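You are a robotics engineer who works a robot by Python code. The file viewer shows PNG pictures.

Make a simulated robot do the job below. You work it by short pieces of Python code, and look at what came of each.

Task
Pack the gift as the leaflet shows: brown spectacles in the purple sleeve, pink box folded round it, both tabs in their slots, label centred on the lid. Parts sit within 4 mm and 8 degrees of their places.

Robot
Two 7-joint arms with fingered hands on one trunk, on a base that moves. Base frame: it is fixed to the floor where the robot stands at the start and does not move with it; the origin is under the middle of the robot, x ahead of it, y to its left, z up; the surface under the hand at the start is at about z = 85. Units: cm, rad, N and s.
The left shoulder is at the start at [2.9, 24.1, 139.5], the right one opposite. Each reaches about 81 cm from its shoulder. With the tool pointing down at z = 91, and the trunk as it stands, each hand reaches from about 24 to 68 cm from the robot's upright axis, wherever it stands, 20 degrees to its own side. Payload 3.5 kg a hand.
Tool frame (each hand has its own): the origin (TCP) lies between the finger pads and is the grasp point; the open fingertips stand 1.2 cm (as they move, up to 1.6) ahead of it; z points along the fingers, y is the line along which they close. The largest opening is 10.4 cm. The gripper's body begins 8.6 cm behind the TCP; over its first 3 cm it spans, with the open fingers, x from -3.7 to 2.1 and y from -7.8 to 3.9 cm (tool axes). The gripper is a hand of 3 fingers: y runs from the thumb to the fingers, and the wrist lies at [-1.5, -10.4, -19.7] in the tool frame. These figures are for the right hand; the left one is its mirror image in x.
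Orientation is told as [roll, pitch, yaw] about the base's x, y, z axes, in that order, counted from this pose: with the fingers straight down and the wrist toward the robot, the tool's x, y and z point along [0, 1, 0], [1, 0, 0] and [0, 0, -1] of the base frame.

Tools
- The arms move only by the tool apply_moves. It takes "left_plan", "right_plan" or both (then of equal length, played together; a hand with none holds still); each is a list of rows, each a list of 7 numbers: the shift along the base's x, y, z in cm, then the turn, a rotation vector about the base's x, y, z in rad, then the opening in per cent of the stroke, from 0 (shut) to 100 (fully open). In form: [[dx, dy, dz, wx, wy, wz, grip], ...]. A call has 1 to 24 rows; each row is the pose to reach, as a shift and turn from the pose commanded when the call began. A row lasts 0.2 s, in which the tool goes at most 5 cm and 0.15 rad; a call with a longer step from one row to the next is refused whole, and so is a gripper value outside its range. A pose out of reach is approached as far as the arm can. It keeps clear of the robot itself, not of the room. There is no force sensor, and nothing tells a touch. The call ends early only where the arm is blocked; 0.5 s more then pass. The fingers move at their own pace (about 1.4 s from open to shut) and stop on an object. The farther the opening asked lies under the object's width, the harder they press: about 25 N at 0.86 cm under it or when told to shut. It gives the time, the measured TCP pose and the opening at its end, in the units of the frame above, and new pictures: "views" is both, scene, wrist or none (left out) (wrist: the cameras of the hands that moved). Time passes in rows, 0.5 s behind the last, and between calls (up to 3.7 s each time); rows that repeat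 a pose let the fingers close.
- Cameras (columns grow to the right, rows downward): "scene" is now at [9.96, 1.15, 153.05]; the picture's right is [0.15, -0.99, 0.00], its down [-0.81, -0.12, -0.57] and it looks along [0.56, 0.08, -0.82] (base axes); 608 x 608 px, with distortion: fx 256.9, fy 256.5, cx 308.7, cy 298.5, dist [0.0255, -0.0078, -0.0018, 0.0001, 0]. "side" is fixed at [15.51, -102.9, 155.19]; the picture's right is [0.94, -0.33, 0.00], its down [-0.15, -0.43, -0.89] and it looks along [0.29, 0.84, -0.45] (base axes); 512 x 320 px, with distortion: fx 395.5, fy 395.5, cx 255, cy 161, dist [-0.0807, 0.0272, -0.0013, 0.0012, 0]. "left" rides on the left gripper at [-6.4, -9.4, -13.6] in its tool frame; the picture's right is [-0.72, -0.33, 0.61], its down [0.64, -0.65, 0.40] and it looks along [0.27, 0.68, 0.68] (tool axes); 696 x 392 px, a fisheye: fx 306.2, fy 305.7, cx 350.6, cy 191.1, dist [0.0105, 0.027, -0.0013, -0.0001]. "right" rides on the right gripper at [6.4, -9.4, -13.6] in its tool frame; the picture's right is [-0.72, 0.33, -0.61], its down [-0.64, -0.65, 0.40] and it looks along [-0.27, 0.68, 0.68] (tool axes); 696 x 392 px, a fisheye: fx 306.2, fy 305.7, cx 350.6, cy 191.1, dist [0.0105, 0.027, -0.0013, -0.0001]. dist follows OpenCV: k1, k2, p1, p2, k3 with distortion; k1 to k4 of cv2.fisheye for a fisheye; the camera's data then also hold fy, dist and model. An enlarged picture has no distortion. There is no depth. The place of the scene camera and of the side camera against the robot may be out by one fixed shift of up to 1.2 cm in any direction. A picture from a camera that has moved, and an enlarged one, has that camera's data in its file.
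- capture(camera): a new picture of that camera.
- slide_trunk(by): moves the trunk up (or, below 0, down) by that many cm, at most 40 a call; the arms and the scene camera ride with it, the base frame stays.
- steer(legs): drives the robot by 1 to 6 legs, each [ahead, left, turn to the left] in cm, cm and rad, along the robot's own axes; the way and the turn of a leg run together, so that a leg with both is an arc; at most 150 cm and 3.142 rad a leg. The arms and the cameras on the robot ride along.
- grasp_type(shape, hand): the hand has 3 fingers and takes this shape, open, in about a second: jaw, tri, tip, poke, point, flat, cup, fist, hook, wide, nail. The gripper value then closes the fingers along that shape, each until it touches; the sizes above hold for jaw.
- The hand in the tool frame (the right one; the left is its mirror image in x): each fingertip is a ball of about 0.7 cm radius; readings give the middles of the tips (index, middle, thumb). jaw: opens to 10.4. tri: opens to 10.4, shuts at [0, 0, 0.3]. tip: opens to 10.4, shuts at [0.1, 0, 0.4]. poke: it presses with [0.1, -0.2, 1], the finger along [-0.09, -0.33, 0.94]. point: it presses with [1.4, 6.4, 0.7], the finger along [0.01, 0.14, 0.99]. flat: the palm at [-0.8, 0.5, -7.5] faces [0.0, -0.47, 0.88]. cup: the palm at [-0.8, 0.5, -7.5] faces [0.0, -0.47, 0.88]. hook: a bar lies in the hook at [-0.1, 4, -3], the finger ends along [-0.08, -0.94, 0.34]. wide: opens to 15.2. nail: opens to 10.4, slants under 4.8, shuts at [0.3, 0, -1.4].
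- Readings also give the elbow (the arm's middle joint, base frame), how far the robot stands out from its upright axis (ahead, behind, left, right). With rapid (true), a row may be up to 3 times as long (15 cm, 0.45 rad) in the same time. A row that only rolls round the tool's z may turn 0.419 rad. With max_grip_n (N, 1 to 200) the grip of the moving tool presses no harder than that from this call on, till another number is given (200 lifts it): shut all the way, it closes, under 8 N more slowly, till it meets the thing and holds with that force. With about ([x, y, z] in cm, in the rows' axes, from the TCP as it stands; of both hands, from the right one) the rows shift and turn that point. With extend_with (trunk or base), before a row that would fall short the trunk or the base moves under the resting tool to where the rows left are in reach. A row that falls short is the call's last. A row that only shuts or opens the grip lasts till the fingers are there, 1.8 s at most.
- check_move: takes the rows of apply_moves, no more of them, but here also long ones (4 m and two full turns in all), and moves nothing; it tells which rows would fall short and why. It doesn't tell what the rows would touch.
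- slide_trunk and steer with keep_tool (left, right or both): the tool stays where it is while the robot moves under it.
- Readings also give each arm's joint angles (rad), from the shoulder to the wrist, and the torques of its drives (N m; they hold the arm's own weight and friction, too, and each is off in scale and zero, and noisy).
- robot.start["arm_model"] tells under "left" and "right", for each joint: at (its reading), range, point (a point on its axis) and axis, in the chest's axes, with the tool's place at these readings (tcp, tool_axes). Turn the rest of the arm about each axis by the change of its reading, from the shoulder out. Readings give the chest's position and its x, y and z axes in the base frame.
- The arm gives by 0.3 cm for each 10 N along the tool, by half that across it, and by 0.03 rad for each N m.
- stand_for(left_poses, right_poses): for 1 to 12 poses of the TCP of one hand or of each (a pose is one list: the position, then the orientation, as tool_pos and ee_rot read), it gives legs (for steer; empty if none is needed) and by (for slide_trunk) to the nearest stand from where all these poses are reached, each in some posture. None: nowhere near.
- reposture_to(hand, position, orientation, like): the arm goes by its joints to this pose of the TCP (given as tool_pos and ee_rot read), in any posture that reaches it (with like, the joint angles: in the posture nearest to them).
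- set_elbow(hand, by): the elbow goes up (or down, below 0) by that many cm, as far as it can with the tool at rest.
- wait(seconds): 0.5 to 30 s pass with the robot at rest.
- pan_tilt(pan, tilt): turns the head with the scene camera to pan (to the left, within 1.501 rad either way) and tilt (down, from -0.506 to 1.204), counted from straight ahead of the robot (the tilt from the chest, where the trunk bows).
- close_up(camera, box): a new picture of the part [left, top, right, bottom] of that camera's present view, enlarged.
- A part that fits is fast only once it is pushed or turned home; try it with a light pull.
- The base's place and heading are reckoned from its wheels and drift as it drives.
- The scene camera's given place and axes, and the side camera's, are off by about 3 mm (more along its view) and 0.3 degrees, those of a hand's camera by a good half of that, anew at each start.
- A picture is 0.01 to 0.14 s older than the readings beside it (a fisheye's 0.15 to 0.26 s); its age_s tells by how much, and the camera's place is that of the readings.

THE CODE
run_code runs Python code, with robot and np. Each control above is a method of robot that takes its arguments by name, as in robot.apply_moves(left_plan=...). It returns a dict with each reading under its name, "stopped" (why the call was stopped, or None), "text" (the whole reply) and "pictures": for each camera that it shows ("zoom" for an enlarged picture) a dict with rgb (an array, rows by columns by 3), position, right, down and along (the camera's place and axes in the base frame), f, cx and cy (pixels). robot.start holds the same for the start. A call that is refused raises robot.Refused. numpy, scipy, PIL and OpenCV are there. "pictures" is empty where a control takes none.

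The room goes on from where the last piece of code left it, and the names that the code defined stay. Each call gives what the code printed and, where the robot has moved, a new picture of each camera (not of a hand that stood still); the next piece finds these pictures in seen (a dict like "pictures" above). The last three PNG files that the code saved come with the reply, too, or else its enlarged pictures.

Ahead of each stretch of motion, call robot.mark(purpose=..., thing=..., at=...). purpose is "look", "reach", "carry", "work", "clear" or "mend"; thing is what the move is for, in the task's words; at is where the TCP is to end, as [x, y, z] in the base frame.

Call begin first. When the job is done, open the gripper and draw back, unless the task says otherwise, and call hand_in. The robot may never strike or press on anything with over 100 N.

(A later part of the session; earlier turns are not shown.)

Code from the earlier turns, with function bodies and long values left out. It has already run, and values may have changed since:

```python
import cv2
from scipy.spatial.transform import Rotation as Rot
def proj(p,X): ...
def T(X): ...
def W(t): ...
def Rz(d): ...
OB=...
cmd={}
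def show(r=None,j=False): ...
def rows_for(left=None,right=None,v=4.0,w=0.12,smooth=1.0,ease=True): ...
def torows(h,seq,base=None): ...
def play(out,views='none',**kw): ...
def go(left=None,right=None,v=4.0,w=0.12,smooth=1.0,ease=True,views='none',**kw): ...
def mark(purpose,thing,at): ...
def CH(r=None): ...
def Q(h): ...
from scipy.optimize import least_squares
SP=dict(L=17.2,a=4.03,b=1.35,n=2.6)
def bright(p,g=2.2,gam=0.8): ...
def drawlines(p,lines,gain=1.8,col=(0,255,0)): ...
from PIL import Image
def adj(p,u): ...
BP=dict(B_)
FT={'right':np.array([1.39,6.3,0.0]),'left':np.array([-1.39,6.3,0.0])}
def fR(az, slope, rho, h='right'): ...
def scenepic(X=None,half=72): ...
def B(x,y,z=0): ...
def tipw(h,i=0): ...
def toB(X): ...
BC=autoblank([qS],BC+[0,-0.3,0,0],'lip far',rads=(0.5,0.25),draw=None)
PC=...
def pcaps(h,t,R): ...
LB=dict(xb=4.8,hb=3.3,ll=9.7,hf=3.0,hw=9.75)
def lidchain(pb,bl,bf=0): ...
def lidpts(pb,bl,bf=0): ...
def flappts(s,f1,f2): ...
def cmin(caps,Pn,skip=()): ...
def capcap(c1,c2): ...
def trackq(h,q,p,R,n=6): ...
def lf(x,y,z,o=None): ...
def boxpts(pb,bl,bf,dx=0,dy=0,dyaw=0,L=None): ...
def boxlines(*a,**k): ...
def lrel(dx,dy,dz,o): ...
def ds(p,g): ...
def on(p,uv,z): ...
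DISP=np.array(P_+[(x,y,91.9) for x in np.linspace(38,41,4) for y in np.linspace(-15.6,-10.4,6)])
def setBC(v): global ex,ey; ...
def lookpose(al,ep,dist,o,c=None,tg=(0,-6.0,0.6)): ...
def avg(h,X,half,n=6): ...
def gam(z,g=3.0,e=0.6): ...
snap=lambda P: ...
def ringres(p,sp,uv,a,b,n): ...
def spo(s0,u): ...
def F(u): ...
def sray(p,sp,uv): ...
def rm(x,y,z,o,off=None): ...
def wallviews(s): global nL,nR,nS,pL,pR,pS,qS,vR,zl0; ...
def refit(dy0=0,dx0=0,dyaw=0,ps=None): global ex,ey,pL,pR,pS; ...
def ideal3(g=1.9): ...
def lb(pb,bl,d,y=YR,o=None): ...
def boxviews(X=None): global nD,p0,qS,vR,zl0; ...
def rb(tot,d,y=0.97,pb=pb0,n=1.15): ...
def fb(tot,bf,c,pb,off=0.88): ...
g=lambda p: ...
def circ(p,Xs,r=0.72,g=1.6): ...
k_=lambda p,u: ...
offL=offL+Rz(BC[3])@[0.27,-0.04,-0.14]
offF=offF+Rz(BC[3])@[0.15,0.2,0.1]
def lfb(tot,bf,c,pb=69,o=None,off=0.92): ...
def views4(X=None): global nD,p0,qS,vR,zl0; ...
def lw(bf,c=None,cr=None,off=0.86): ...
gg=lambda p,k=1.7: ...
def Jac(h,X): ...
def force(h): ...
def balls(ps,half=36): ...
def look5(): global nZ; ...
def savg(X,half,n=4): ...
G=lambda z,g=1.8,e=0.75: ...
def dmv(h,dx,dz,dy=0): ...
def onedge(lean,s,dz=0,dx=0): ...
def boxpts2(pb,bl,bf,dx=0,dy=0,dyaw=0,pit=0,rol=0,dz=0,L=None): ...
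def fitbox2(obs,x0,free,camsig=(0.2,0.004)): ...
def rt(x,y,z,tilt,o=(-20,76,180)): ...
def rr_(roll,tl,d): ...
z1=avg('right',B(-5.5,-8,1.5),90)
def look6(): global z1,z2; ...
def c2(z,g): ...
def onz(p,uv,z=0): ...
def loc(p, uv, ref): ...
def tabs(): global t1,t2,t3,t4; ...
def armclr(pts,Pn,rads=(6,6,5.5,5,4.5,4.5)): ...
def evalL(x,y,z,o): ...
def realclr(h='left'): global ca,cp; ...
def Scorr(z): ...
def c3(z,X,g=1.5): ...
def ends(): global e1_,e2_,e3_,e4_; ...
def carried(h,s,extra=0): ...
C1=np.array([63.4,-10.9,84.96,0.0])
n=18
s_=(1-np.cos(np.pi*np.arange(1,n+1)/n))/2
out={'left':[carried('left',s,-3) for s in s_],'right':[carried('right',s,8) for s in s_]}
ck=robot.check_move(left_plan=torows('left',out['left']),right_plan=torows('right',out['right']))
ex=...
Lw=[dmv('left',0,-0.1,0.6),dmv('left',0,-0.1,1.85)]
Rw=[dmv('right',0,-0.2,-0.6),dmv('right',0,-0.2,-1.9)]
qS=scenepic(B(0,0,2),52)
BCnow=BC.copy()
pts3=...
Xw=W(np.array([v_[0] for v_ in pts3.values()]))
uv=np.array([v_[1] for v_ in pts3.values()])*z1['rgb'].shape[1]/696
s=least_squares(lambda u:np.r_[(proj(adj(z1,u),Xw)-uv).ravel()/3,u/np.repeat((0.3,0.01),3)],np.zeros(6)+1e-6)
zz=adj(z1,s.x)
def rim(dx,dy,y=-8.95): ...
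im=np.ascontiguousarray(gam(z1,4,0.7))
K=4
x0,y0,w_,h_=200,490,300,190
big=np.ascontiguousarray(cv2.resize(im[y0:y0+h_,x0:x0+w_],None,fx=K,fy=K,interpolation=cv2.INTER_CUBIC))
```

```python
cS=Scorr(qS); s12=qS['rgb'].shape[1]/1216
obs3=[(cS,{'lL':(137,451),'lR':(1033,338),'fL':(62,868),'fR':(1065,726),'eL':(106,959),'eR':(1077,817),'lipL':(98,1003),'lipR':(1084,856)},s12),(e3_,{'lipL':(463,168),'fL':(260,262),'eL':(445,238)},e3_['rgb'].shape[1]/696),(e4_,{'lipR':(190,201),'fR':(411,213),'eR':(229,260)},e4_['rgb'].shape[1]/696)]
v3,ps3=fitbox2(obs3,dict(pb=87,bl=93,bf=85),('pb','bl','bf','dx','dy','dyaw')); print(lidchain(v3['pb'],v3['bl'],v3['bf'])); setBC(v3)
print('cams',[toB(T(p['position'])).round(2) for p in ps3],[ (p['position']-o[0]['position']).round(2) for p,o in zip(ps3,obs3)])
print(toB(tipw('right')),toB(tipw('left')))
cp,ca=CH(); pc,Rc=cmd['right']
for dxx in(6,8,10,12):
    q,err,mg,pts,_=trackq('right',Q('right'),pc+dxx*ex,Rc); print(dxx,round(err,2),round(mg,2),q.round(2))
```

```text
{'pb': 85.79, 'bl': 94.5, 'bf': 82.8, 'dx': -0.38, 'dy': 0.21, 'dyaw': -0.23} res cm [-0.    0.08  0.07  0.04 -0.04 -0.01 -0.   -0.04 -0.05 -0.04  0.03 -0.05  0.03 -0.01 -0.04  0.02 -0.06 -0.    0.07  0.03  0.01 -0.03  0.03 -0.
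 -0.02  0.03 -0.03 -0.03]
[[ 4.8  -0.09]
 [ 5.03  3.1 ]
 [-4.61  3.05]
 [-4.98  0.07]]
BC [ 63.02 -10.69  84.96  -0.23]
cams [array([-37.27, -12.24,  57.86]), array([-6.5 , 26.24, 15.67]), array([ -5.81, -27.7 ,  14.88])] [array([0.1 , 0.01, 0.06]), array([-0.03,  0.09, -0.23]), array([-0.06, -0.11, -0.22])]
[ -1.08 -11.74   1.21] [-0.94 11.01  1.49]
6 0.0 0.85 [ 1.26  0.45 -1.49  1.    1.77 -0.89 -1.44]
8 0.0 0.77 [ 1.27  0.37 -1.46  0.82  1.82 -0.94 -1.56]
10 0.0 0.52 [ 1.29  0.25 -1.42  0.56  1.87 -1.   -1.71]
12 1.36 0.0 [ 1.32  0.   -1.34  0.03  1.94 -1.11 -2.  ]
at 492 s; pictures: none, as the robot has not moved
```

```python
camT=np.array([6.4,-9.4,-13.6]); cr,cd,cal=np.array([-0.72,0.33,-0.61]),np.array([-0.64,-0.65,0.40]),np.array([-0.27,0.68,0.68])
def fish(t,R,X):
    v_=R.T@(X-(t+R@camT)); a=np.array([v_@cr,v_@cd,v_@cal]); th_=np.arctan2(np.hypot(a[0],a[1]),a[2]); return np.array([350.6,191.1])+306*th_*(1+0.0105*th_**2+0.027*th_**4)*a[:2]/np.hypot(a[0],a[1])
BOX=np.vstack([lidpts(87,93,86),flappts(-1,87,92),flappts(1,87,92)])
def lookpose(al,D,zc,o):
    S=B(4.77,-9.75,2.2); C=B(4.77+D*np.tan(np.radians(al)),-9.75-D,zc); R=fR(*o); return C-R@camT,R,S
cp,ca=CH(); res=[]; q0=Q('right')
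for az in(10,25,40,55,70):
  for sl in(45,60,75):
    for rho in(150,180,210):
      for D,zc in((17,11),(17,14),(21,14)):
        t,R,S=lookpose(9,D,zc,(az,sl,rho)); u=fish(t,R,S)
        if not((120<u[0]<315 and 40<u[1]<350) or (315<=u[0]<470 and 40<u[1]<105)): continue
        c=pcaps('right',t,R); low=min((min(a[2],b[2])-r-84.8) if max(a[1],b[1])+r>-23 else 9 for n,a,b,r in c); bx=cmin(c,BOX)[0]
        if low<0.6 or bx<0.7: continue
        q,err,mg,pts,ang=trackq('right',q0,t,R)
        if err<0.1 and mg>0.25: res.append((round(np.abs(q-q0).sum(),2),az,sl,rho,D,zc,u.round(0),toB(t+R@FT['right']).round(1),round(low,1),bx,round(mg,2),round(ang)))
for r_ in sorted(res,key=lambda x:x[0])[:14]: print(r_)
```

```text
(np.float64(1.91), 10, 45, 150, 17, 14, array([414.,  42.]), array([ 14. , -10.7,   1.3]), np.float64(0.6), np.float64(4.6), np.float64(0.71), 38)
(np.float64(1.97), 10, 45, 150, 21, 14, array([444.,  48.]), array([ 14.6, -14.7,   1.3]), 9, np.float64(7.3), np.float64(0.79), 38)
(np.float64(2.96), 10, 60, 150, 21, 14, array([442.,  88.]), array([ 11.1, -15.4,  -0.7]), 9, np.float64(6.1), np.float64(0.44), 28)
(np.float64(2.96), 40, 45, 180, 17, 14, array([295.,  82.]), array([ 9.7, -6.7,  6.7]), np.float64(6.0), np.float64(5.2), np.float64(0.69), 37)
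(np.float64(3.11), 40, 45, 180, 21, 14, array([325.,  85.]), array([ 10.3, -10.7,   6.7]), np.float64(6.0), np.float64(5.8), np.float64(0.61), 37)
(np.float64(3.38), 40, 45, 180, 17, 11, array([335.,  86.]), array([ 9.7, -6.7,  3.7]), np.float64(3.0), np.float64(3.3), np.float64(0.57), 37)
(np.float64(3.38), 55, 45, 180, 17, 14, array([285., 148.]), array([ 4.4, -6.8,  6.7]), np.float64(6.0), np.float64(2.7), np.float64(0.5), 48)
(np.float64(3.5), 55, 45, 180, 21, 14, array([313., 154.]), array([  5.1, -10.8,   6.7]), np.float64(6.0), np.float64(2.9), np.float64(0.44), 48)
(np.float64(3.72), 70, 45, 180, 17, 14, array([266., 212.]), array([-0.6, -8.2,  6.7]), np.float64(6.0), np.float64(2.8), np.float64(0.33), 61)
(np.float64(3.81), 70, 45, 180, 21, 14, array([294., 221.]), array([ -0. , -12.2,   6.7]), np.float64(6.0), np.float64(3.5), np.float64(0.28), 61)
(np.float64(4.18), 55, 45, 210, 17, 14, array([206., 100.]), array([10.6, -5.7, 11.1]), 9, np.float64(8.9), np.float64(0.32), 34)
at 492 s; pictures: none, as the robot has not moved
```

```python
t,R,S=lookpose(9,17,14,(40,45,180))
Rw=[rm(0.3,-12.6,5.0,(22,66,180)),(t,R,100)]
out=rows_for(None,Rw,v=2.5,w=0.11,smooth=0.8)
print([float(cmin(pcaps('right',p,R_),BOX)[0]) for p,R_,_ in out['right']])
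ck=robot.check_move(right_plan=torows('right',out['right'])); print(ck['text'][:60])
if ck['text'].startswith('every row'):
    mark('look','purple sleeve inside the box',t); play(out); show()
    sa=avg('right',B(4.77,-9.75,1.6),30,n=12); sb=avg('right',B(0,-6,2),130,n=2)
    Image.fromarray(np.hstack([G(sa,4.5,0.7),G(sb,2,0.8)])).save('a.png')
```

```text
[1.4, 1.6, 2.0, 2.0, 1.9, 2.4, 3.6, 4.6, 5.2]
every row is in reach
right fingertips at the last pose, as 
t 494.4 stopped None base [ 10.6  -22.55] 7.9 chest z 126.6
  left [65.6   5.33 89.22] [-112.52  -20.23   28.88] w 9.6 err [-0.16  0.04  0.04] 0.001 elb [ 34.93  21.36 119.5 ]
  right [ 77.07 -22.13  93.03] [124.22  -5.39 -45.66] w 9.6 err [-0.05  0.   -0.15] 0.006 elb [ 46.63 -48.79 114.42]
at 494 s; pictures: scene, right, left, side, a.png
```

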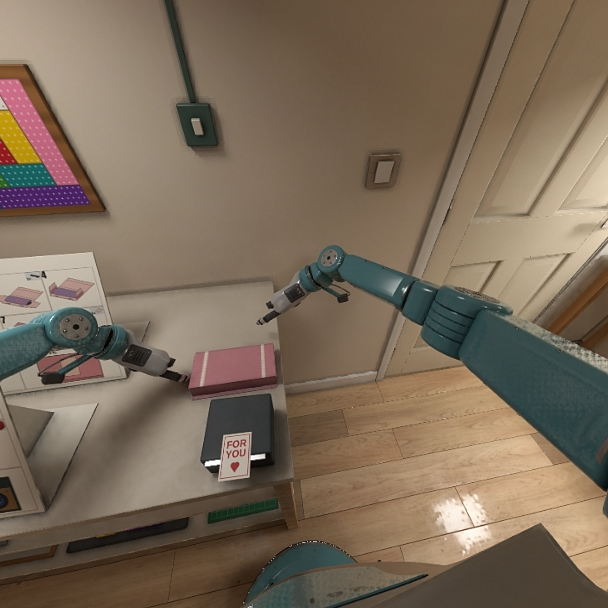

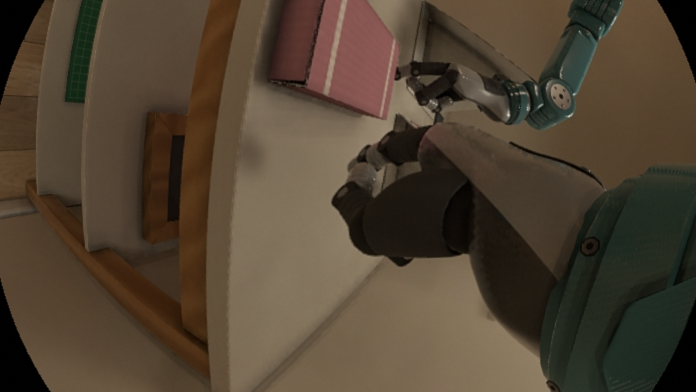

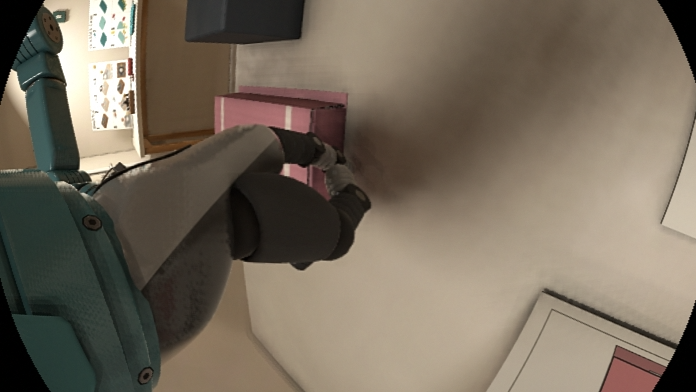

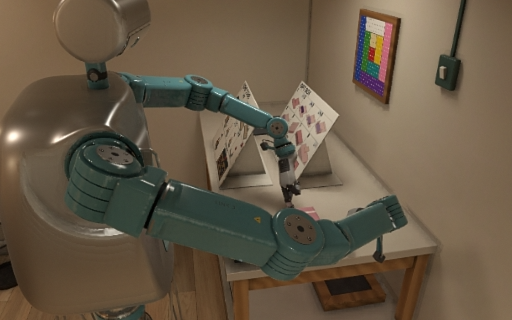

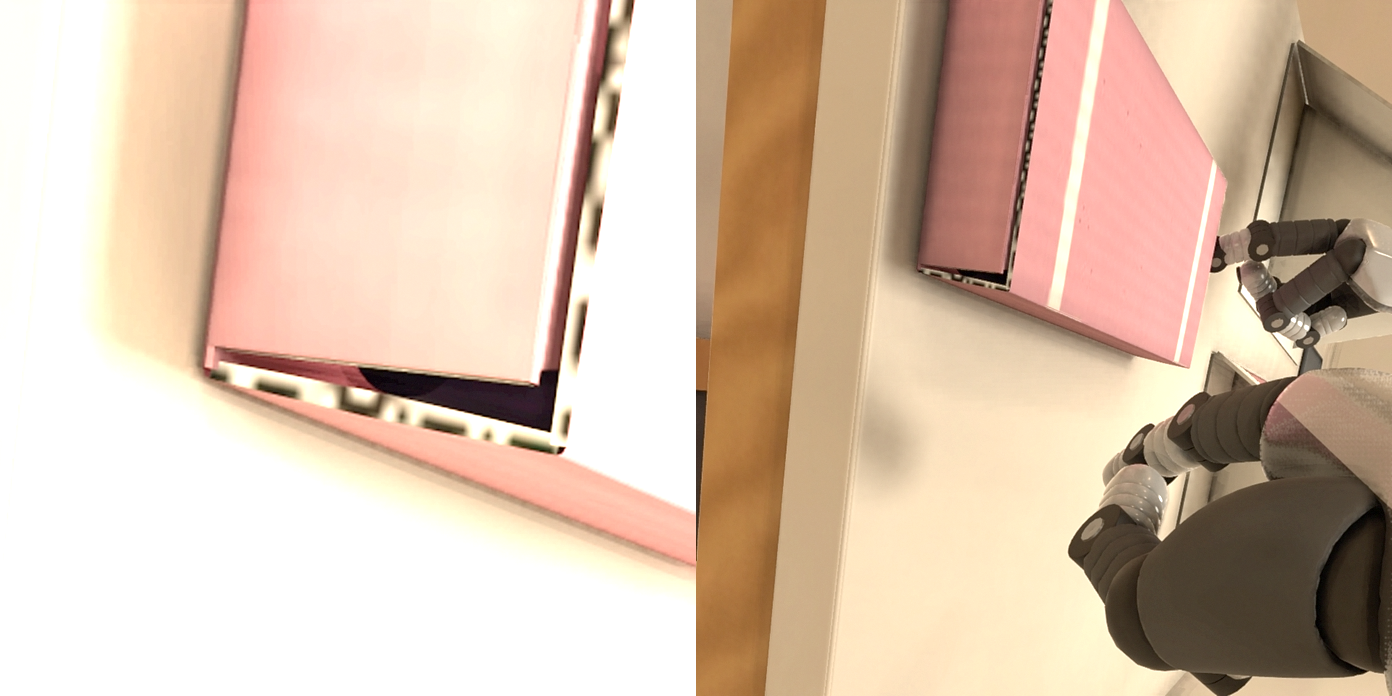

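```python
def slitfit(sa,sb,pa,pb_,pbk=86):
    # camera from corner points: pa in the close picture, pb_ in the wide one
    def F(u):
        qa=adj(sa,u[:6]); qb=adj(sb,u[:6]); d=boxpts(u[6],180.3-u[6],85); a=np.radians(u[6]); o=[]
        K={'bR':B(4.89,-9.72,-0.09),'lR':d['lR']+0.06*ex+[0,0,0.06],'lL':d['lL']+0.06*ex+[0,0,0.06],'fL':d['fL']+[0,0,0.06],'w0':B(4.68,-9.81,0.0)}
        for q,P_,wt in((qa,pa,3),(qb,pb_,1.5)): o.append(((proj(q,W(np.array([K[k] for k in P_])))-np.array(list(P_.values()),float))/wt).ravel())
        return np.r_[np.concatenate(o),u[:6]/np.repeat((0.3,0.006),3),(u[6]-pbk)/3]
    s=least_squares(F,np.r_[np.zeros(6)+1e-6,pbk],x_scale='jac'); print(s.x.round(3),s.fun[:-7].round(1)); return adj(sa,s.x[:6]),s.x[6]
qa,pbf=slitfit(sa,sb,{'bR':(205,379),'lR':(566,452),'w0':(217,347)},{'bR':(222,270),'lR':(314,291),'lL':(492,367),'fL':(530,181)})
print('cam',toB(T(qa['position'])))
def slitimg(z,q,offs,box=(300,320,300,150),K=4,g=12):
    x0,y0,w_,h_=box; im=gam(z,g,0.6); big=np.ascontiguousarray(cv2.resize(im[y0:y0+h_,x0:x0+w_],None,fx=K,fy=K,interpolation=cv2.INTER_CUBIC)); plain=big.copy()
    for (dx,dy),col in zip(offs,((0,255,0),(255,255,0),(0,255,255),(0,0,255))):
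        u=(proj(q,W(np.array(rim(dx,dy))))-[x0,y0]+0.5)*K; cv2.polylines(big,[u.astype(np.int32)],False,col,1,cv2.LINE_AA)
    Image.fromarray(np.vstack([plain,big])).save('a.png')
slitimg(sa,qa,((0,0),(0.5,0),(0.5,0.4),(0.5,-0.4)))
```

```text
[-0.13 -0.14 -0.25  0.   -0.   -0.   85.95] [ 1.2 -0.6 -0.3 -0.1 -1.   0.1  0.1  1.1 -0.2 -0.1  0.8  0.3 -0.3  0.2]
cam [  7.53 -26.92  13.84]
at 494 s; pictures: a.png
```

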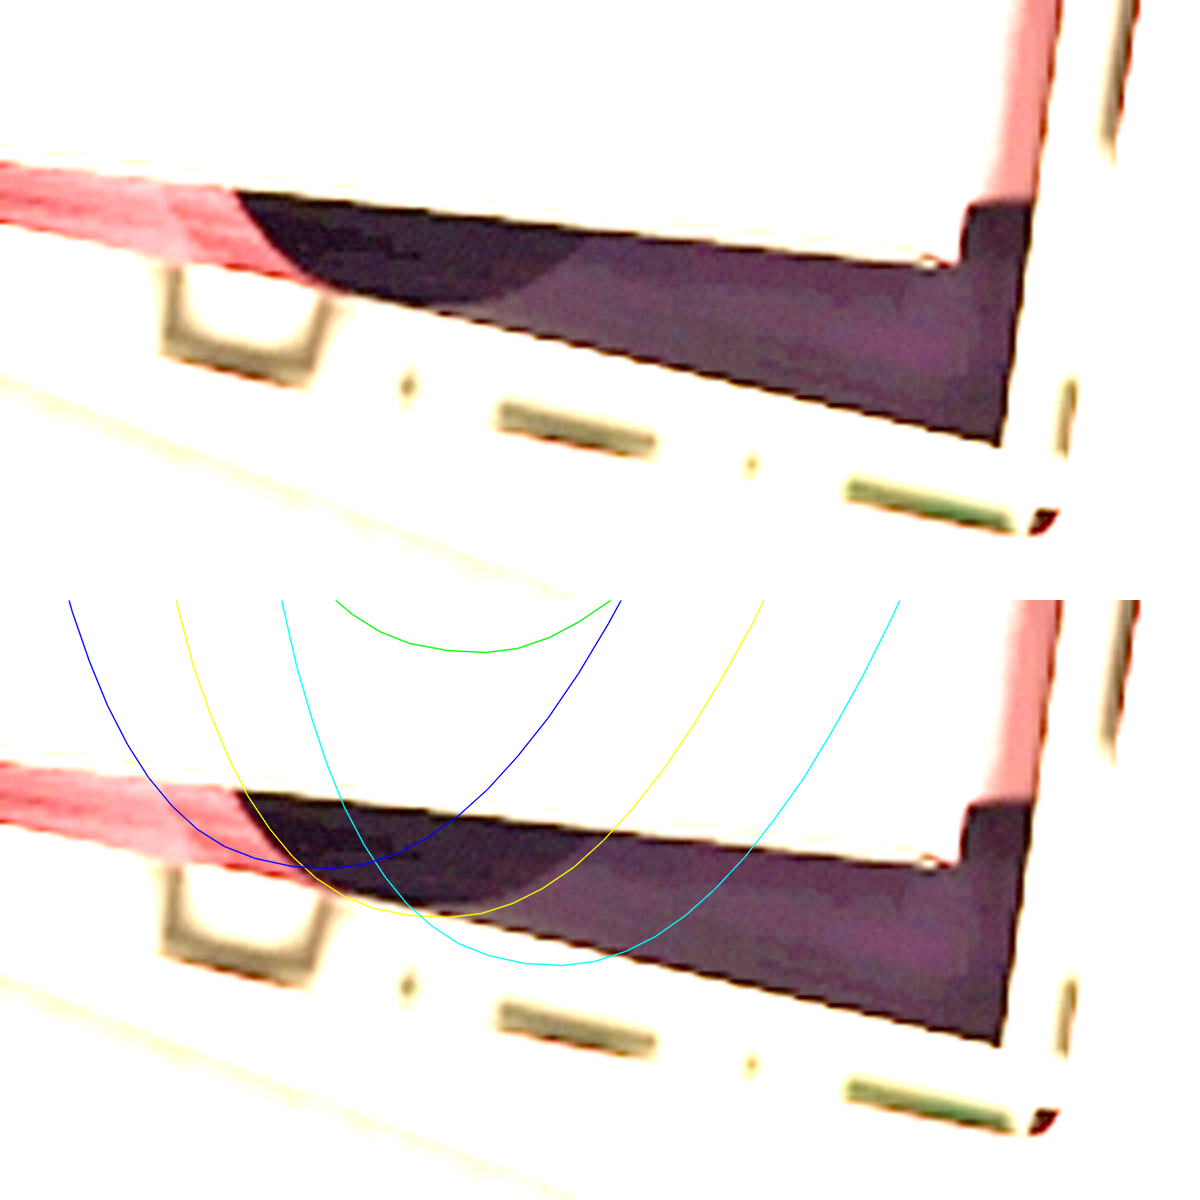

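```python
print(DISP.shape,DISP.min(0),DISP.max(0)); cp,ca=CH(); q0=Q('left'); res=[]
for az in(0,15,30,50):
  for sl in(74,80,85):
    for rho in(-30,-15,0,15):
        o=(az,sl,rho); xs=[x for x in np.arange(-9.2,-6.5,0.1) if cmin(pcaps('left',*lf(x,0,1.6,o)[:2]),DISP)[0]>=0.6]
        if not xs: continue
        t=lf(xs[0],0,1.6,o); q,err,mg,pts,ang=trackq('left',q0,*t[:2],n=12)
        bx=cmin(pcaps('left',*lf(-5.6,0,1.6,o)[:2]),BOX,skip=('index',))[0]
        if err<0.1 and mg>0.25: res.append((round(xs[0],1),o,round(mg,2),cmin(pcaps('left',*t[:2]),DISP)[1],float(bx),q.round(1),float(armclr(pts,np.array(OB['cone'])))))
for r_ in sorted(res,key=lambda x:x[0])[:16]: print(r_)
```

```text
(1180, 3) [ 38.   -19.45  85.  ] [52.7  -6.45 91.9 ]
(np.float64(-8.4), (0, 85, 15), np.float64(0.77), 'index2', 1.1, array([ 1.4,  0.5, -1.8,  1.3,  1.9, -0.9, -1.3]), 7.7)
(np.float64(-8.3), (0, 85, 0), np.float64(0.71), 'th1', 1.5, array([ 1.4,  0.6, -1.9,  1.5,  1.8, -0.8, -1. ]), 7.8)
(np.float64(-8.3), (15, 85, 15), np.float64(0.7), 'th1', 1.6, array([ 1.5,  0.6, -1.9,  1.5,  1.8, -0.8, -0.9]), 8.1)
(np.float64(-7.9), (0, 80, 0), np.float64(0.69), 'index2', 1.7, array([ 1.5,  0.6, -1.9,  1.6,  1.7, -0.7, -0.9]), 8.2)
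(np.float64(-7.9), (0, 80, 15), np.float64(0.75), 'index2', 1.3, array([ 1.4,  0.5, -1.8,  1.4,  1.8, -0.8, -1.3]), 8.0)
(np.float64(-7.9), (15, 80, 15), np.float64(0.67), 'index2', 1.7, array([ 1.5,  0.6, -1.9,  1.6,  1.6, -0.7, -0.8]), 8.8)
(np.float64(-7.3), (0, 74, 0), np.float64(0.67), 'index2', 1.8, array([ 1.5,  0.6, -1.9,  1.7,  1.5, -0.6, -0.8]), 8.8)
(np.float64(-7.3), (0, 74, 15), np.float64(0.72), 'index2', 1.4, array([ 1.5,  0.6, -1.8,  1.5,  1.7, -0.7, -1.2]), 8.4)
(np.float64(-7.3), (0, 85, -15), np.float64(0.64), 'th1', 1.7, array([ 1.5,  0.6, -1.9,  1.6,  1.6, -0.6, -0.5]), 8.5)
(np.float64(-7.3), (15, 74, 15), np.float64(0.65), 'index2', 1.9, array([ 1.5,  0.6, -1.9,  1.7,  1.4, -0.6, -0.7]), 9.6)
(np.float64(-7.3), (15, 85, 0), np.float64(0.64), 'th1', 1.7, array([ 1.5,  0.6, -1.9,  1.6,  1.6, -0.6, -0.5]), 8.8)
(np.float64(-7.2), (30, 85, 15), np.float64(0.64), 'th2', 1.8, array([ 1.5,  0.6, -1.9,  1.6,  1.5, -0.7, -0.5]), 9.0)
(np.float64(-7.0), (0, 80, -15), np.float64(0.64), 'th1', 1.8, array([ 1.5,  0.7, -1.9,  1.7,  1.4, -0.6, -0.4]), 9.0)
(np.float64(-6.8), (15, 80, 0), np.float64(0.64), 'th2', 1.9, array([ 1.5,  0.6, -1.9,  1.7,  1.4, -0.6, -0.4]), 9.4)
(np.float64(-6.8), (30, 80, 15), np.float64(0.64), 'th2', 2.0, array([ 1.5,  0.6, -1.9,  1.7,  1.3, -0.7, -0.3]), 9.8)
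(np.float64(-6.6), (0, 74, -15), np.float64(0.69), 'th2', 1.9, array([ 1.4,  0.7, -1.9,  1.8,  1.1, -0.5, -0.3]), 9.4)
at 494 s; pictures: none, as the robot has not moved
```

```python
import inspect
print(SP,LB,BP,offL,offF,DISP)
show(j=True)
```

```text
{'L': np.float64(17.90197704160813), 'a': np.float64(4.243038599543886), 'b': np.float64(1.154064503441294), 'n': np.float64(2.2822618600501343)} {'xb': 4.8, 'hb': 3.2, 'll': 9.65, 'hf': 3.0, 'hw': 9.72} {'lip': np.float64(5.842143260106054), 'wd': np.float64(4.67865732355743), 'hl': np.float64(9.723560203389779), 'wh': np.float64(2.944564395188703), 'fl': np.float64(2.978923358901105), 'ft': np.float64(3.875907023085531), 'far': np.float64(20.789945827010776), 's0': np.float64(5.028607862095051), 's1': np.float64(4.689130177479562), 'sy0': np.float64(3.5260560622739683), 'sy1': np.float64(6.529916086441715)} [-0.04 -0.34  0.11] [ 0.02 -0.01  0.05] [[ 52.7   -7.1   91.8 ]
 [ 52.7   -7.1   85.  ]
 [ 52.7   -7.1   85.89]
 ...
 [ 41.   -12.48  91.9 ]
 [ 41.   -11.44  91.9 ]
 [ 41.   -10.4   91.9 ]]
t 494.4 stopped None base [ 10.6  -22.55] 7.9 chest z 126.6
  left [65.6   5.33 89.22] [-112.52  -20.23   28.88] w 9.6 err [-0.16  0.04  0.04] 0.001 elb [ 34.93  21.36 119.5 ]
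     q [ 1.39  0.65 -1.71  1.24  1.86 -0.82 -1.94] tq [13.83  1.13  5.88  0.54  0.28  0.27  0.  ] tips [[-1.45, 6.27, -0.03], [1.07, -0.63, -5.8], [-1.65, 3.2, -2.64]]
  right [ 77.07 -22.13  93.03] [124.22  -5.39 -45.66] w 9.6 err [-0.05  0.   -0.15] 0.006 elb [ 46.63 -48.79 114.42]
     q [ 1.19  0.33 -1.19  0.79  1.94 -0.89 -2.3 ] tq [15.45  0.11  4.67  2.17  0.54  0.15  0.01] tips [[1.4, 6.35, 0.01], [-1.04, -0.73, -5.68], [1.8, 3.11, -2.71]]
at 494 s; pictures: none, as the robot has not moved
```

```python
a=robot.capture(camera='scene')['pictures']['scene']; b=robot.capture(camera='side')['pictures']['side']; l=robot.capture(camera='left')['pictures']['left']; r_=robot.capture(camera='right')['pictures']['right']
Image.fromarray(np.vstack([l['rgb'],r_['rgb']])).save('h.png')
z=scenepic(B(-5,0,2),110); Image.fromarray(z['rgb']).save('s.png')
Image.fromarray(cv2.resize(b['rgb'],None,fx=2,fy=2,interpolation=cv2.INTER_CUBIC)).save('sd.png')
```

```text
at 494 s; pictures: h.png, s.png, sd.png
```

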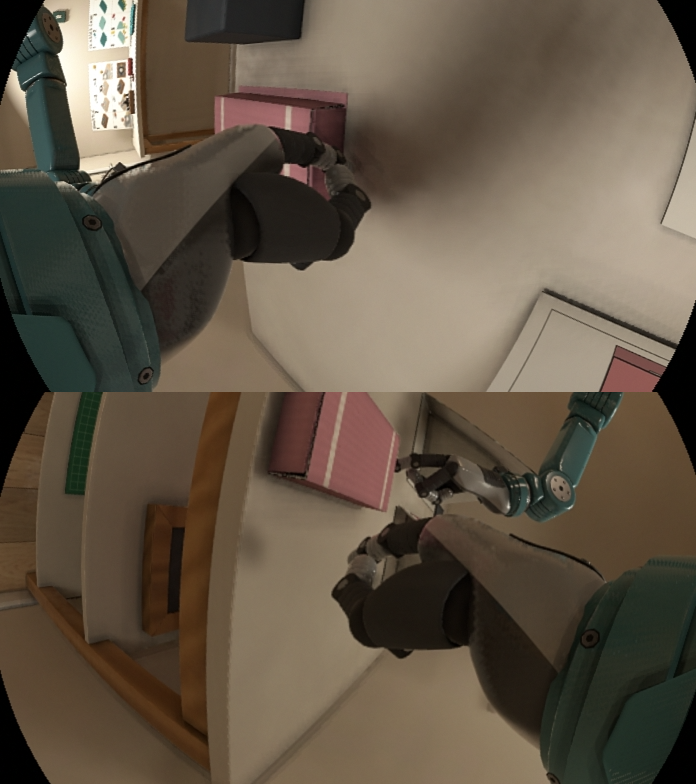

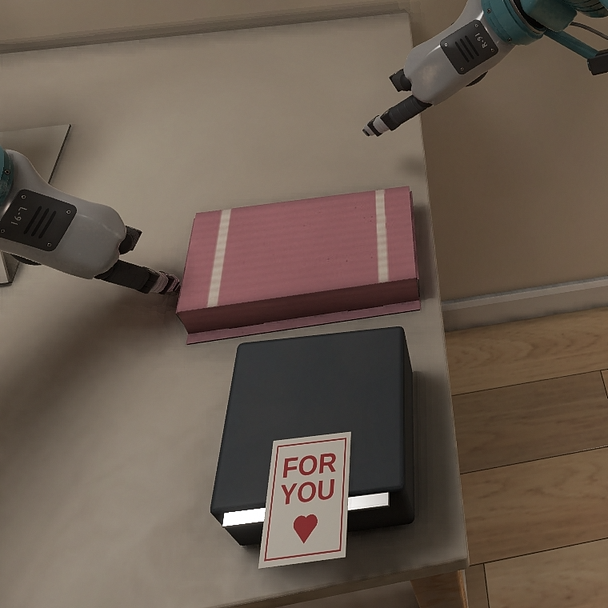

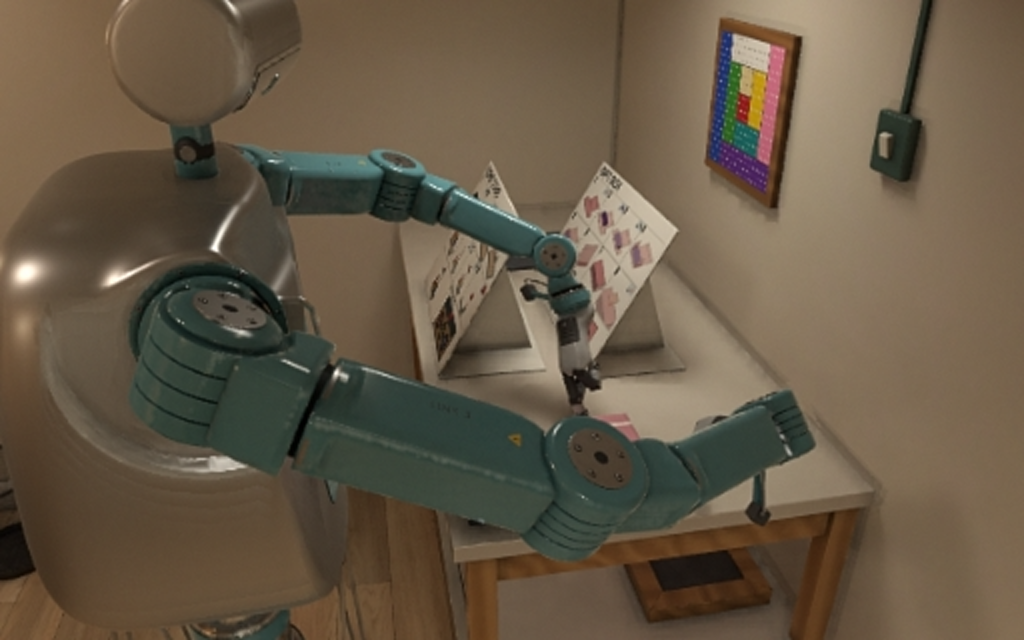

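```python
cp,ca=CH()
print(toB(tipw('left')),toB(tipw('right')))
def boxcloud():
    g=[B(x,y,3.2) for x in np.linspace(-4.7,5.05,11) for y in np.linspace(-9.72,9.72,21)]
    g+=[B(x,y,z) for x in(-4.9,4.9) for y in np.linspace(-9.72,9.72,21) for z in (0,1,2)]
    g+=[B(x,y,z) for y in(-9.8,9.8) for x in np.linspace(-4.7,4.7,11) for z in (0,1,2)]
    return np.array(g)
BX=boxcloud()
print(PC)
wy=[(-0.9,11.0,1.5,(-3,60,27)),(-4,11.9,1.9,(-2,66,24)),(-7.6,11.0,2.0,(-1,75,20)),(-8.2,7,1.8,(0,84,16)),(-8.2,0,1.6,(0,85,15)),(-3.6,0,1.6,(0,85,15))]
q=Q('left')
for w_ in wy:
    t,R,_=lf(*w_); q,e,m,pts,ang=trackq('left',q,t,R); c=pcaps('left',t,R)
    print(w_,'err %.2f lim %.2f'%(e,m),'disp',cmin(c,DISP),'box',cmin(c,BX),'RH',capcap(c,pcaps('right',*cmd['right'])),'OB',armclr(pts,OB))
print(cmd['left'][0]-lf(*wy[0])[0], np.degrees(np.linalg.norm(Rot.from_matrix(cmd['left'][1]@lf(*wy[0])[1].T).as_rotvec())))
```

```text
[-0.81 11.29  1.46] [ 9.78 -6.8   6.47]
[('index', (1.35, 6.4, 0), (1.3, 5.7, -4.5), 0.8), ('index2', (1.3, 5.7, -4.5), (1.2, 5.0, -9), 1.15), ('mid1', (-1.2, 4.8, -8.6), (-1.2, 3.0, -3.6), 1.15), ('mid2', (-1.2, 3.0, -3.6), (-1.1, 0.2, -3.6), 0.9), ('mid3', (-1.1, 0.2, -3.6), (-1.04, -0.73, -5.68), 0.8), ('th1', (1.76, 3.06, -2.68), (1.3, 0.3, -3.2), 0.85), ('th2', (1.3, 0.3, -3.2), (0.8, -2.2, -6), 1.3), ('th3', (0.8, -2.2, -6), (0.2, -3.2, -9.5), 2.0), ('palm', (0, 3.6, -9.5), (-0.6, -3.5, -13), 2.6), ('wrist', (-1, -5.5, -14.8), (-1.5, -10.4, -19.7), 4.0), ('cam', (6.4, -9.4, -13.6), (7.2, -11, -15.2), 2.0), ('mount', (7, -10.5, -14.7), (1, -8, -17), 1.2)]
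Traceback (most recent call last):
  File "code428", line 14, in <module>
    print(w_,'err %.2f lim %.2f'%(e,m),'disp',cmin(c,DISP),'box',cmin(c,BX),'RH',capcap(c,pcaps('right',*cmd['right'])),'OB',armclr(pts,OB))
                                                                                                                             ~~~~~~^^^^^^^^
  File "code407", line 5, in armclr
    return min(round(segd(Pn,pts[i],pts[i+1])-rads[i],1) for i in range(2,6))
  File "code407", line 5, in <genexpr>
    return min(round(segd(Pn,pts[i],pts[i+1])-rads[i],1) for i in range(2,6))
                     ~~~~^^^^^^^^^^^^^^^^^^^^
  File "code17", line 35, in segd
    d=b-a; t=np.clip((Pn-a)@d/max(d@d,1e-9),0,1); return np.linalg.norm(Pn-a-t[:,None]*d,axis=1).min()
                      ~~^~
TypeError: unsupported operand type(s) for -: 'dict' and 'float'
at 494 s; pictures: none, as the robot has not moved
```

```python
print({k:np.array(v).shape for k,v in OB.items()})
OBA=np.vstack([np.array(v) for k,v in OB.items()])
q=Q('left')
for w_ in wy:
    t,R,_=lf(*w_); q,e,m,pts,ang=trackq('left',q,t,R); c=pcaps('left',t,R)
    print(w_,'err %.2f lim %.2f'%(e,m),'disp',cmin(c,DISP),'box',cmin(c,BX),'RH',capcap(c,pcaps('right',*cmd['right'])),'OB',{k:armclr(pts,np.array(v)) for k,v in OB.items()})
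print(cmd['left'][0]-lf(*wy[0])[0], np.degrees(np.linalg.norm(Rot.from_matrix(cmd['left'][1]@lf(*wy[0])[1].T).as_rotvec())))
```

```text
{'cone': (2025, 3), 'gift': (2025, 3), 'disp': (194, 3), 'table': (7200, 3), 'leg': (6100, 3)}
(-0.9, 11.0, 1.5, (-3, 60, 27)) err 0.00 lim 0.86 disp (np.float64(8.1), 'index2') box (np.float64(-0.0), 'index') RH (np.float64(19.1), 'mid1', 'index') OB {'cone': np.float64(2.0), 'gift': np.float64(11.0), 'disp': np.float64(17.0), 'table': np.float64(15.6), 'leg': np.float64(36.7)}
(-4, 11.9, 1.9, (-2, 66, 24)) err 0.00 lim 0.84 disp (np.float64(7.8), 'index2') box (np.float64(0.9), 'index') RH (np.float64(21.2), 'mid1', 'index2') OB {'cone': np.float64(1.5), 'gift': np.float64(12.1), 'disp': np.float64(17.6), 'table': np.float64(15.9), 'leg': np.float64(36.8)}
(-7.6, 11.0, 2.0, (-1, 75, 20)) err 0.00 lim 0.81 disp (np.float64(6.1), 'index2') box (np.float64(2.1), 'index') RH (np.float64(21.9), 'mid1', 'index2') OB {'cone': np.float64(2.0), 'gift': np.float64(13.4), 'disp': np.float64(16.8), 'table': np.float64(15.7), 'leg': np.float64(35.7)}
(-8.2, 7, 1.8, (0, 84, 16)) err 0.00 lim 0.79 disp (np.float64(2.3), 'index2') box (np.float64(2.0), 'mid1') RH (np.float64(18.4), 'mid1', 'index2') OB {'cone': np.float64(3.8), 'gift': np.float64(13.4), 'disp': np.float64(14.0), 'table': np.float64(15.0), 'leg': np.float64(33.6)}
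(-8.2, 0, 1.6, (0, 85, 15)) err 0.00 lim 0.77 disp (np.float64(0.8), 'index2') box (np.float64(1.8), 'mid1') RH (np.float64(13.3), 'mid1', 'index2') OB {'cone': np.float64(7.7), 'gift': np.float64(17.4), 'disp': np.float64(9.8), 'table': np.float64(14.7), 'leg': np.float64(29.8)}
(-3.6, 0, 1.6, (0, 85, 15)) err 0.00 lim 0.72 disp (np.float64(5.3), 'index2') box (np.float64(-0.4), 'index') RH (np.float64(10.0), 'mid1', 'index2') OB {'cone': np.float64(7.8), 'gift': np.float64(14.5), 'disp': np.float64(12.1), 'table': np.float64(15.0), 'leg': np.float64(32.5)}
[ 0.32  0.56 -0.2 ] 0.4047624057527402
at 494 s; pictures: none, as the robot has not moved
```

```python
mark('mend','purple sleeve in the pink box',lf(-8.0,0,1.6,(0,85,15))[0])
go(left=[lf(-4,11.9,2.0,(-2,68,23)),lf(-7.6,11.0,2.0,(-1,77,19)),lf(-8.0,7,1.8,(0,84,16)),lf(-8.0,0,1.6,(0,85,15))],v=2.5,w=0.1,smooth=0.6)
print(toB(tipw('left')))
z=scenepic(B(-5,0,2),60); Image.fromarray(bright(z,1.4)).save('s.png')
```

```text
t 496.8 stopped None base [ 10.6  -22.55] 7.9 chest z 126.61
  left [57.72 -5.17 87.82] [-104.67   -9.4     5.39] w 9.6 err [-0.12  0.16 -0.  ] 0.007 elb [ 38.11  16.91 119.11]
  right [ 77.08 -22.11  93.05] [124.22  -5.39 -45.66] w 9.6 err [-0.04  0.01 -0.13] 0.006 elb [ 46.88 -48.74 114.74]
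[-8.26 -0.12  1.73]
at 497 s; pictures: scene, left, side, s.png
```

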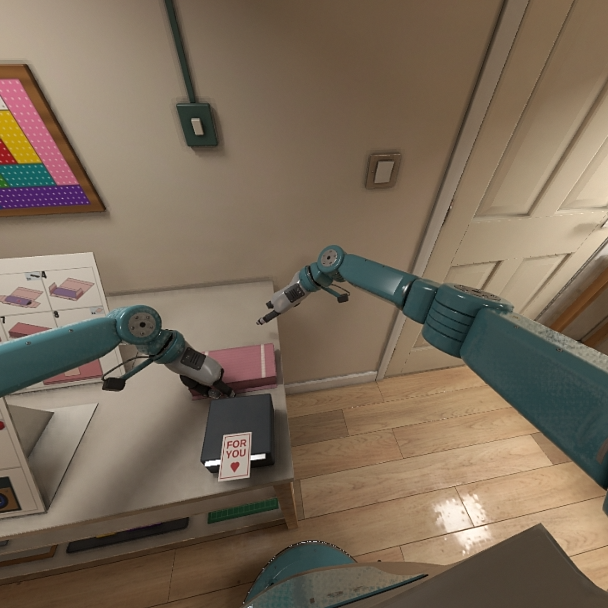

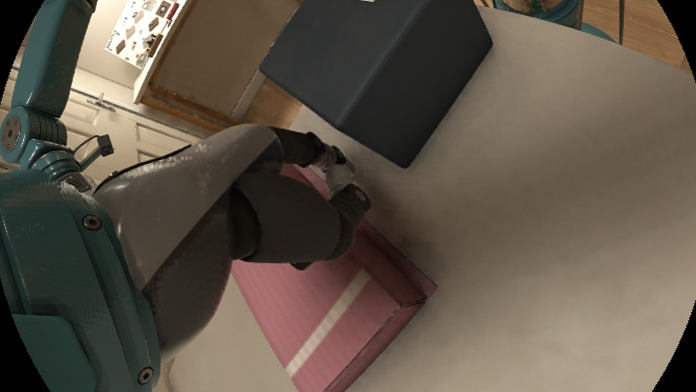

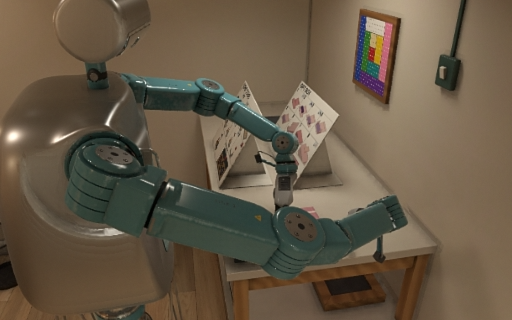

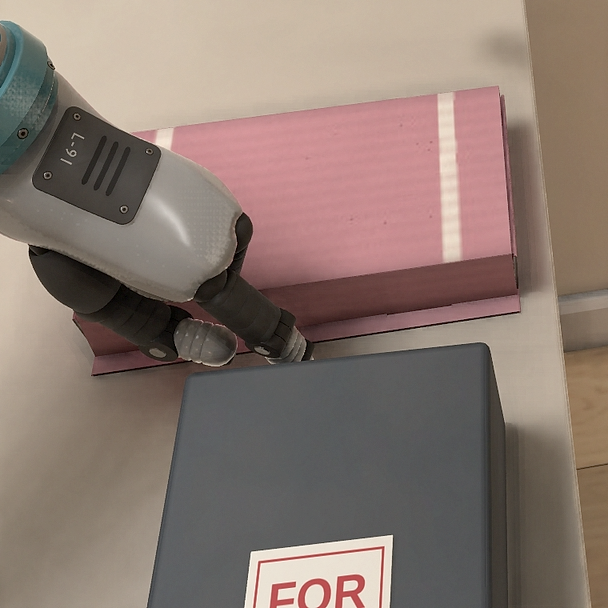

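```python
t,R,g=dmv('left',4.6,-0.1)
mark('mend','purple sleeve in the pink box',t)
play({'left':[(t,R,100)]}); show()
print(toB(tipw('left')))
z=scenepic(B(0,0,2),52); Image.fromarray(bright(z,1.4)).save('s.png')
```

```text
t 497.5 stopped None base [ 10.6  -22.56] 7.9 chest z 126.62
  left [62.34 -5.33 87.66] [-104.67   -9.22    5.16] w 9.6 err [-0.1   0.02 -0.06] 0.008 elb [ 39.82  12.83 118.25]
  right [ 77.08 -22.14  93.03] [124.22  -5.39 -45.66] w 9.6 err [-0.04 -0.01 -0.15] 0.006 elb [ 46.88 -48.74 114.74]
[-3.64 -0.26  1.6 ]
at 497 s; pictures: scene, left, side, s.png
```

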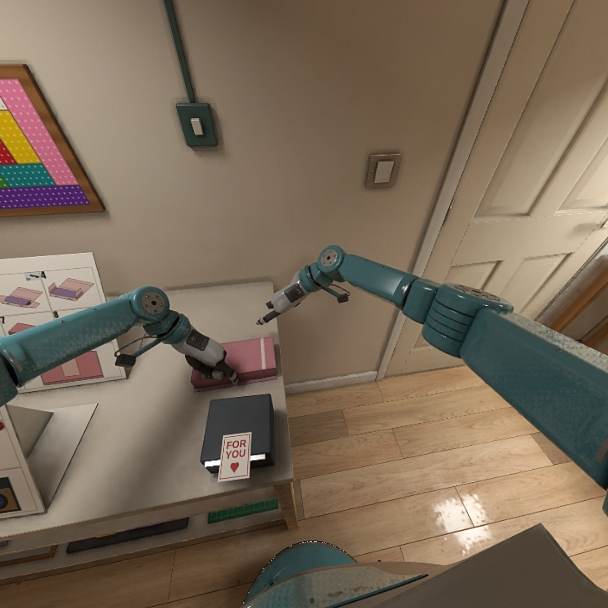

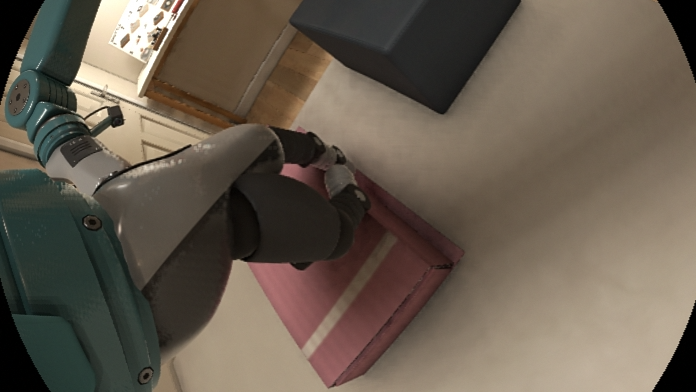

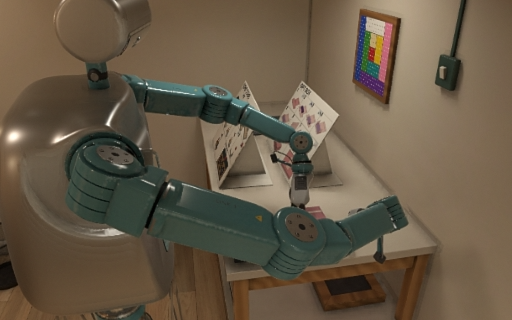

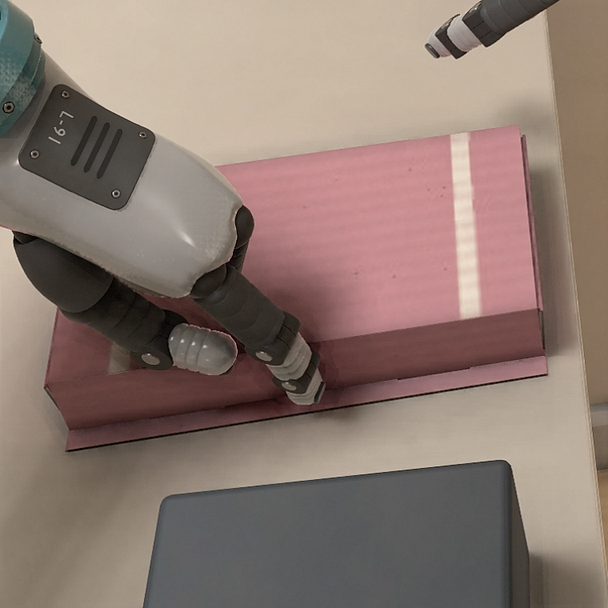

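```python
qS=savg(B(2,0,2),50); vR=avg('right',B(2,-6,2),130,n=2); vL=avg('left',B(0,6,2),130,n=2)
Image.fromarray(np.hstack([G(qS,1.4),G(vR,2.2)])).save('a.png'); Image.fromarray(G(vL,2.2)).save('b.png')
print(qS['rgb'].shape,vR['rgb'].shape,vL['rgb'].shape)
```

```text
(608, 608, 3) (696, 696, 3) (696, 696, 3)
at 497 s; pictures: a.png, b.png
```

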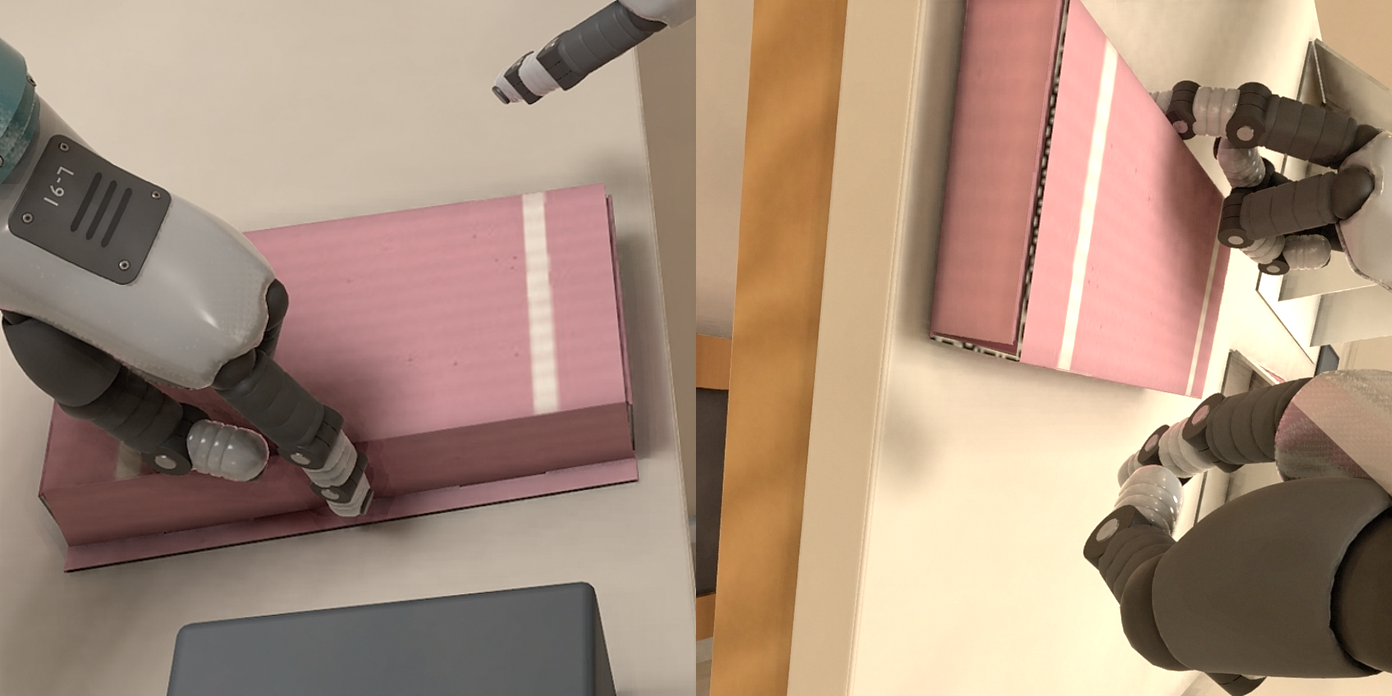

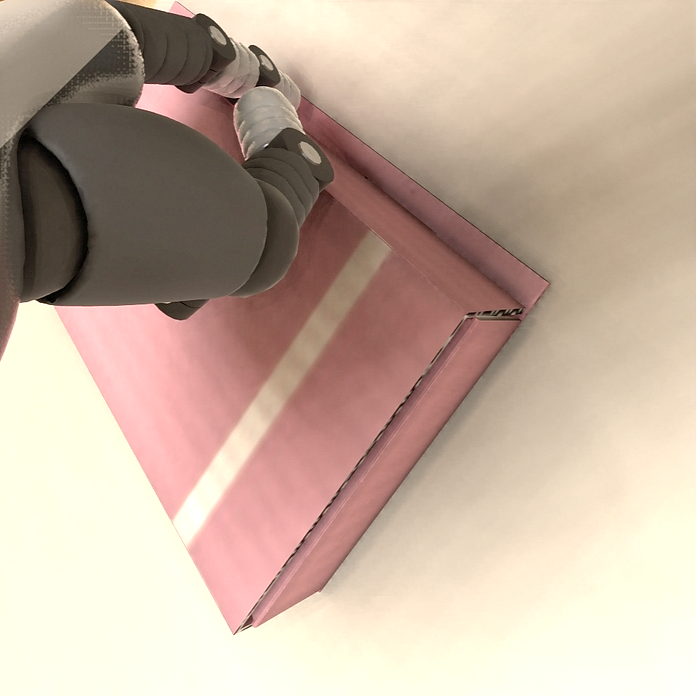

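```python
obs=[(qS,{'lipL':(65,570),'lipR':(638,479),'fL':(39,496),'fR':(627,402),'lR':(605,184)},608/696),
     (vR,{'bR':(930-696,339),'lR':(1020-696,361),'lL':(1200-696,398)},1),
     (vL,{'lipL':(550,283),'fL':(466,314),'lL':(234,634),'lipR':(175,2)},1)]
v,ps=fitbox2(obs,dict(pb=86,bl=94.3,bf=85,dx=2),['pb','bl','dx','dy','dyaw'])
```

```text
{'pb': 87.42, 'bl': 92.77, 'dx': 2.02, 'dy': -0.07, 'dyaw': 0.84} res cm [-0.02  0.08 -0.03 -0.01  0.06 -0.07 -0.02 -0.   -0.    0.02  0.01  0.02 -0.06 -0.04  0.02  0.01 -0.08  0.02  0.05  0.01  0.06  0.01 -0.03 -0.04]
at 497 s; pictures: none, as the robot has not moved
```

```python
Image.fromarray(gam(sa,12,0.6)).save('a.png'); sa_old=sa; BC_old=BC.copy()
setBC(v); BX=boxcloud(); cp,ca=CH()
for al in (9,14,18,22):
    t,R,S=lookpose(al,17,14,(40,45,180)); q,e,m,pts,ang=trackq('right',Q('right'),t,R); c=pcaps('right',t,R)
    print(al,t,'err %.2f lim %.2f'%(e,m),'box',cmin(c,BX),'LH',capcap(c,pcaps('left',*cmd['left'])),(t-cmd['right'][0]).round(1))
```

```text
BC [ 65.03 -10.76  84.96   0.61]
9 [ 79.53 -22.09  93.18] err 0.00 lim 0.34 box (np.float64(5.3), 'index') LH (np.float64(11.5), 'index2', 'mid1') [2.4 0.  0. ]
14 [ 81.08 -22.08  93.18] err 1.66 lim 0.30 box (np.float64(6.5), 'index') LH (np.float64(12.7), 'index2', 'mid1') [4.  0.1 0. ]
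18 [ 82.36 -22.06  93.18] err 3.14 lim 0.30 box (np.float64(7.4), 'index2') LH (np.float64(13.6), 'index2', 'mid1') [5.2 0.1 0. ]
22 [ 83.7  -22.05  93.18] err 4.53 lim 0.11 box (np.float64(8.4), 'index2') LH (np.float64(14.6), 'index2', 'mid1') [6.6 0.1 0. ]
at 497 s; pictures: a.png
```

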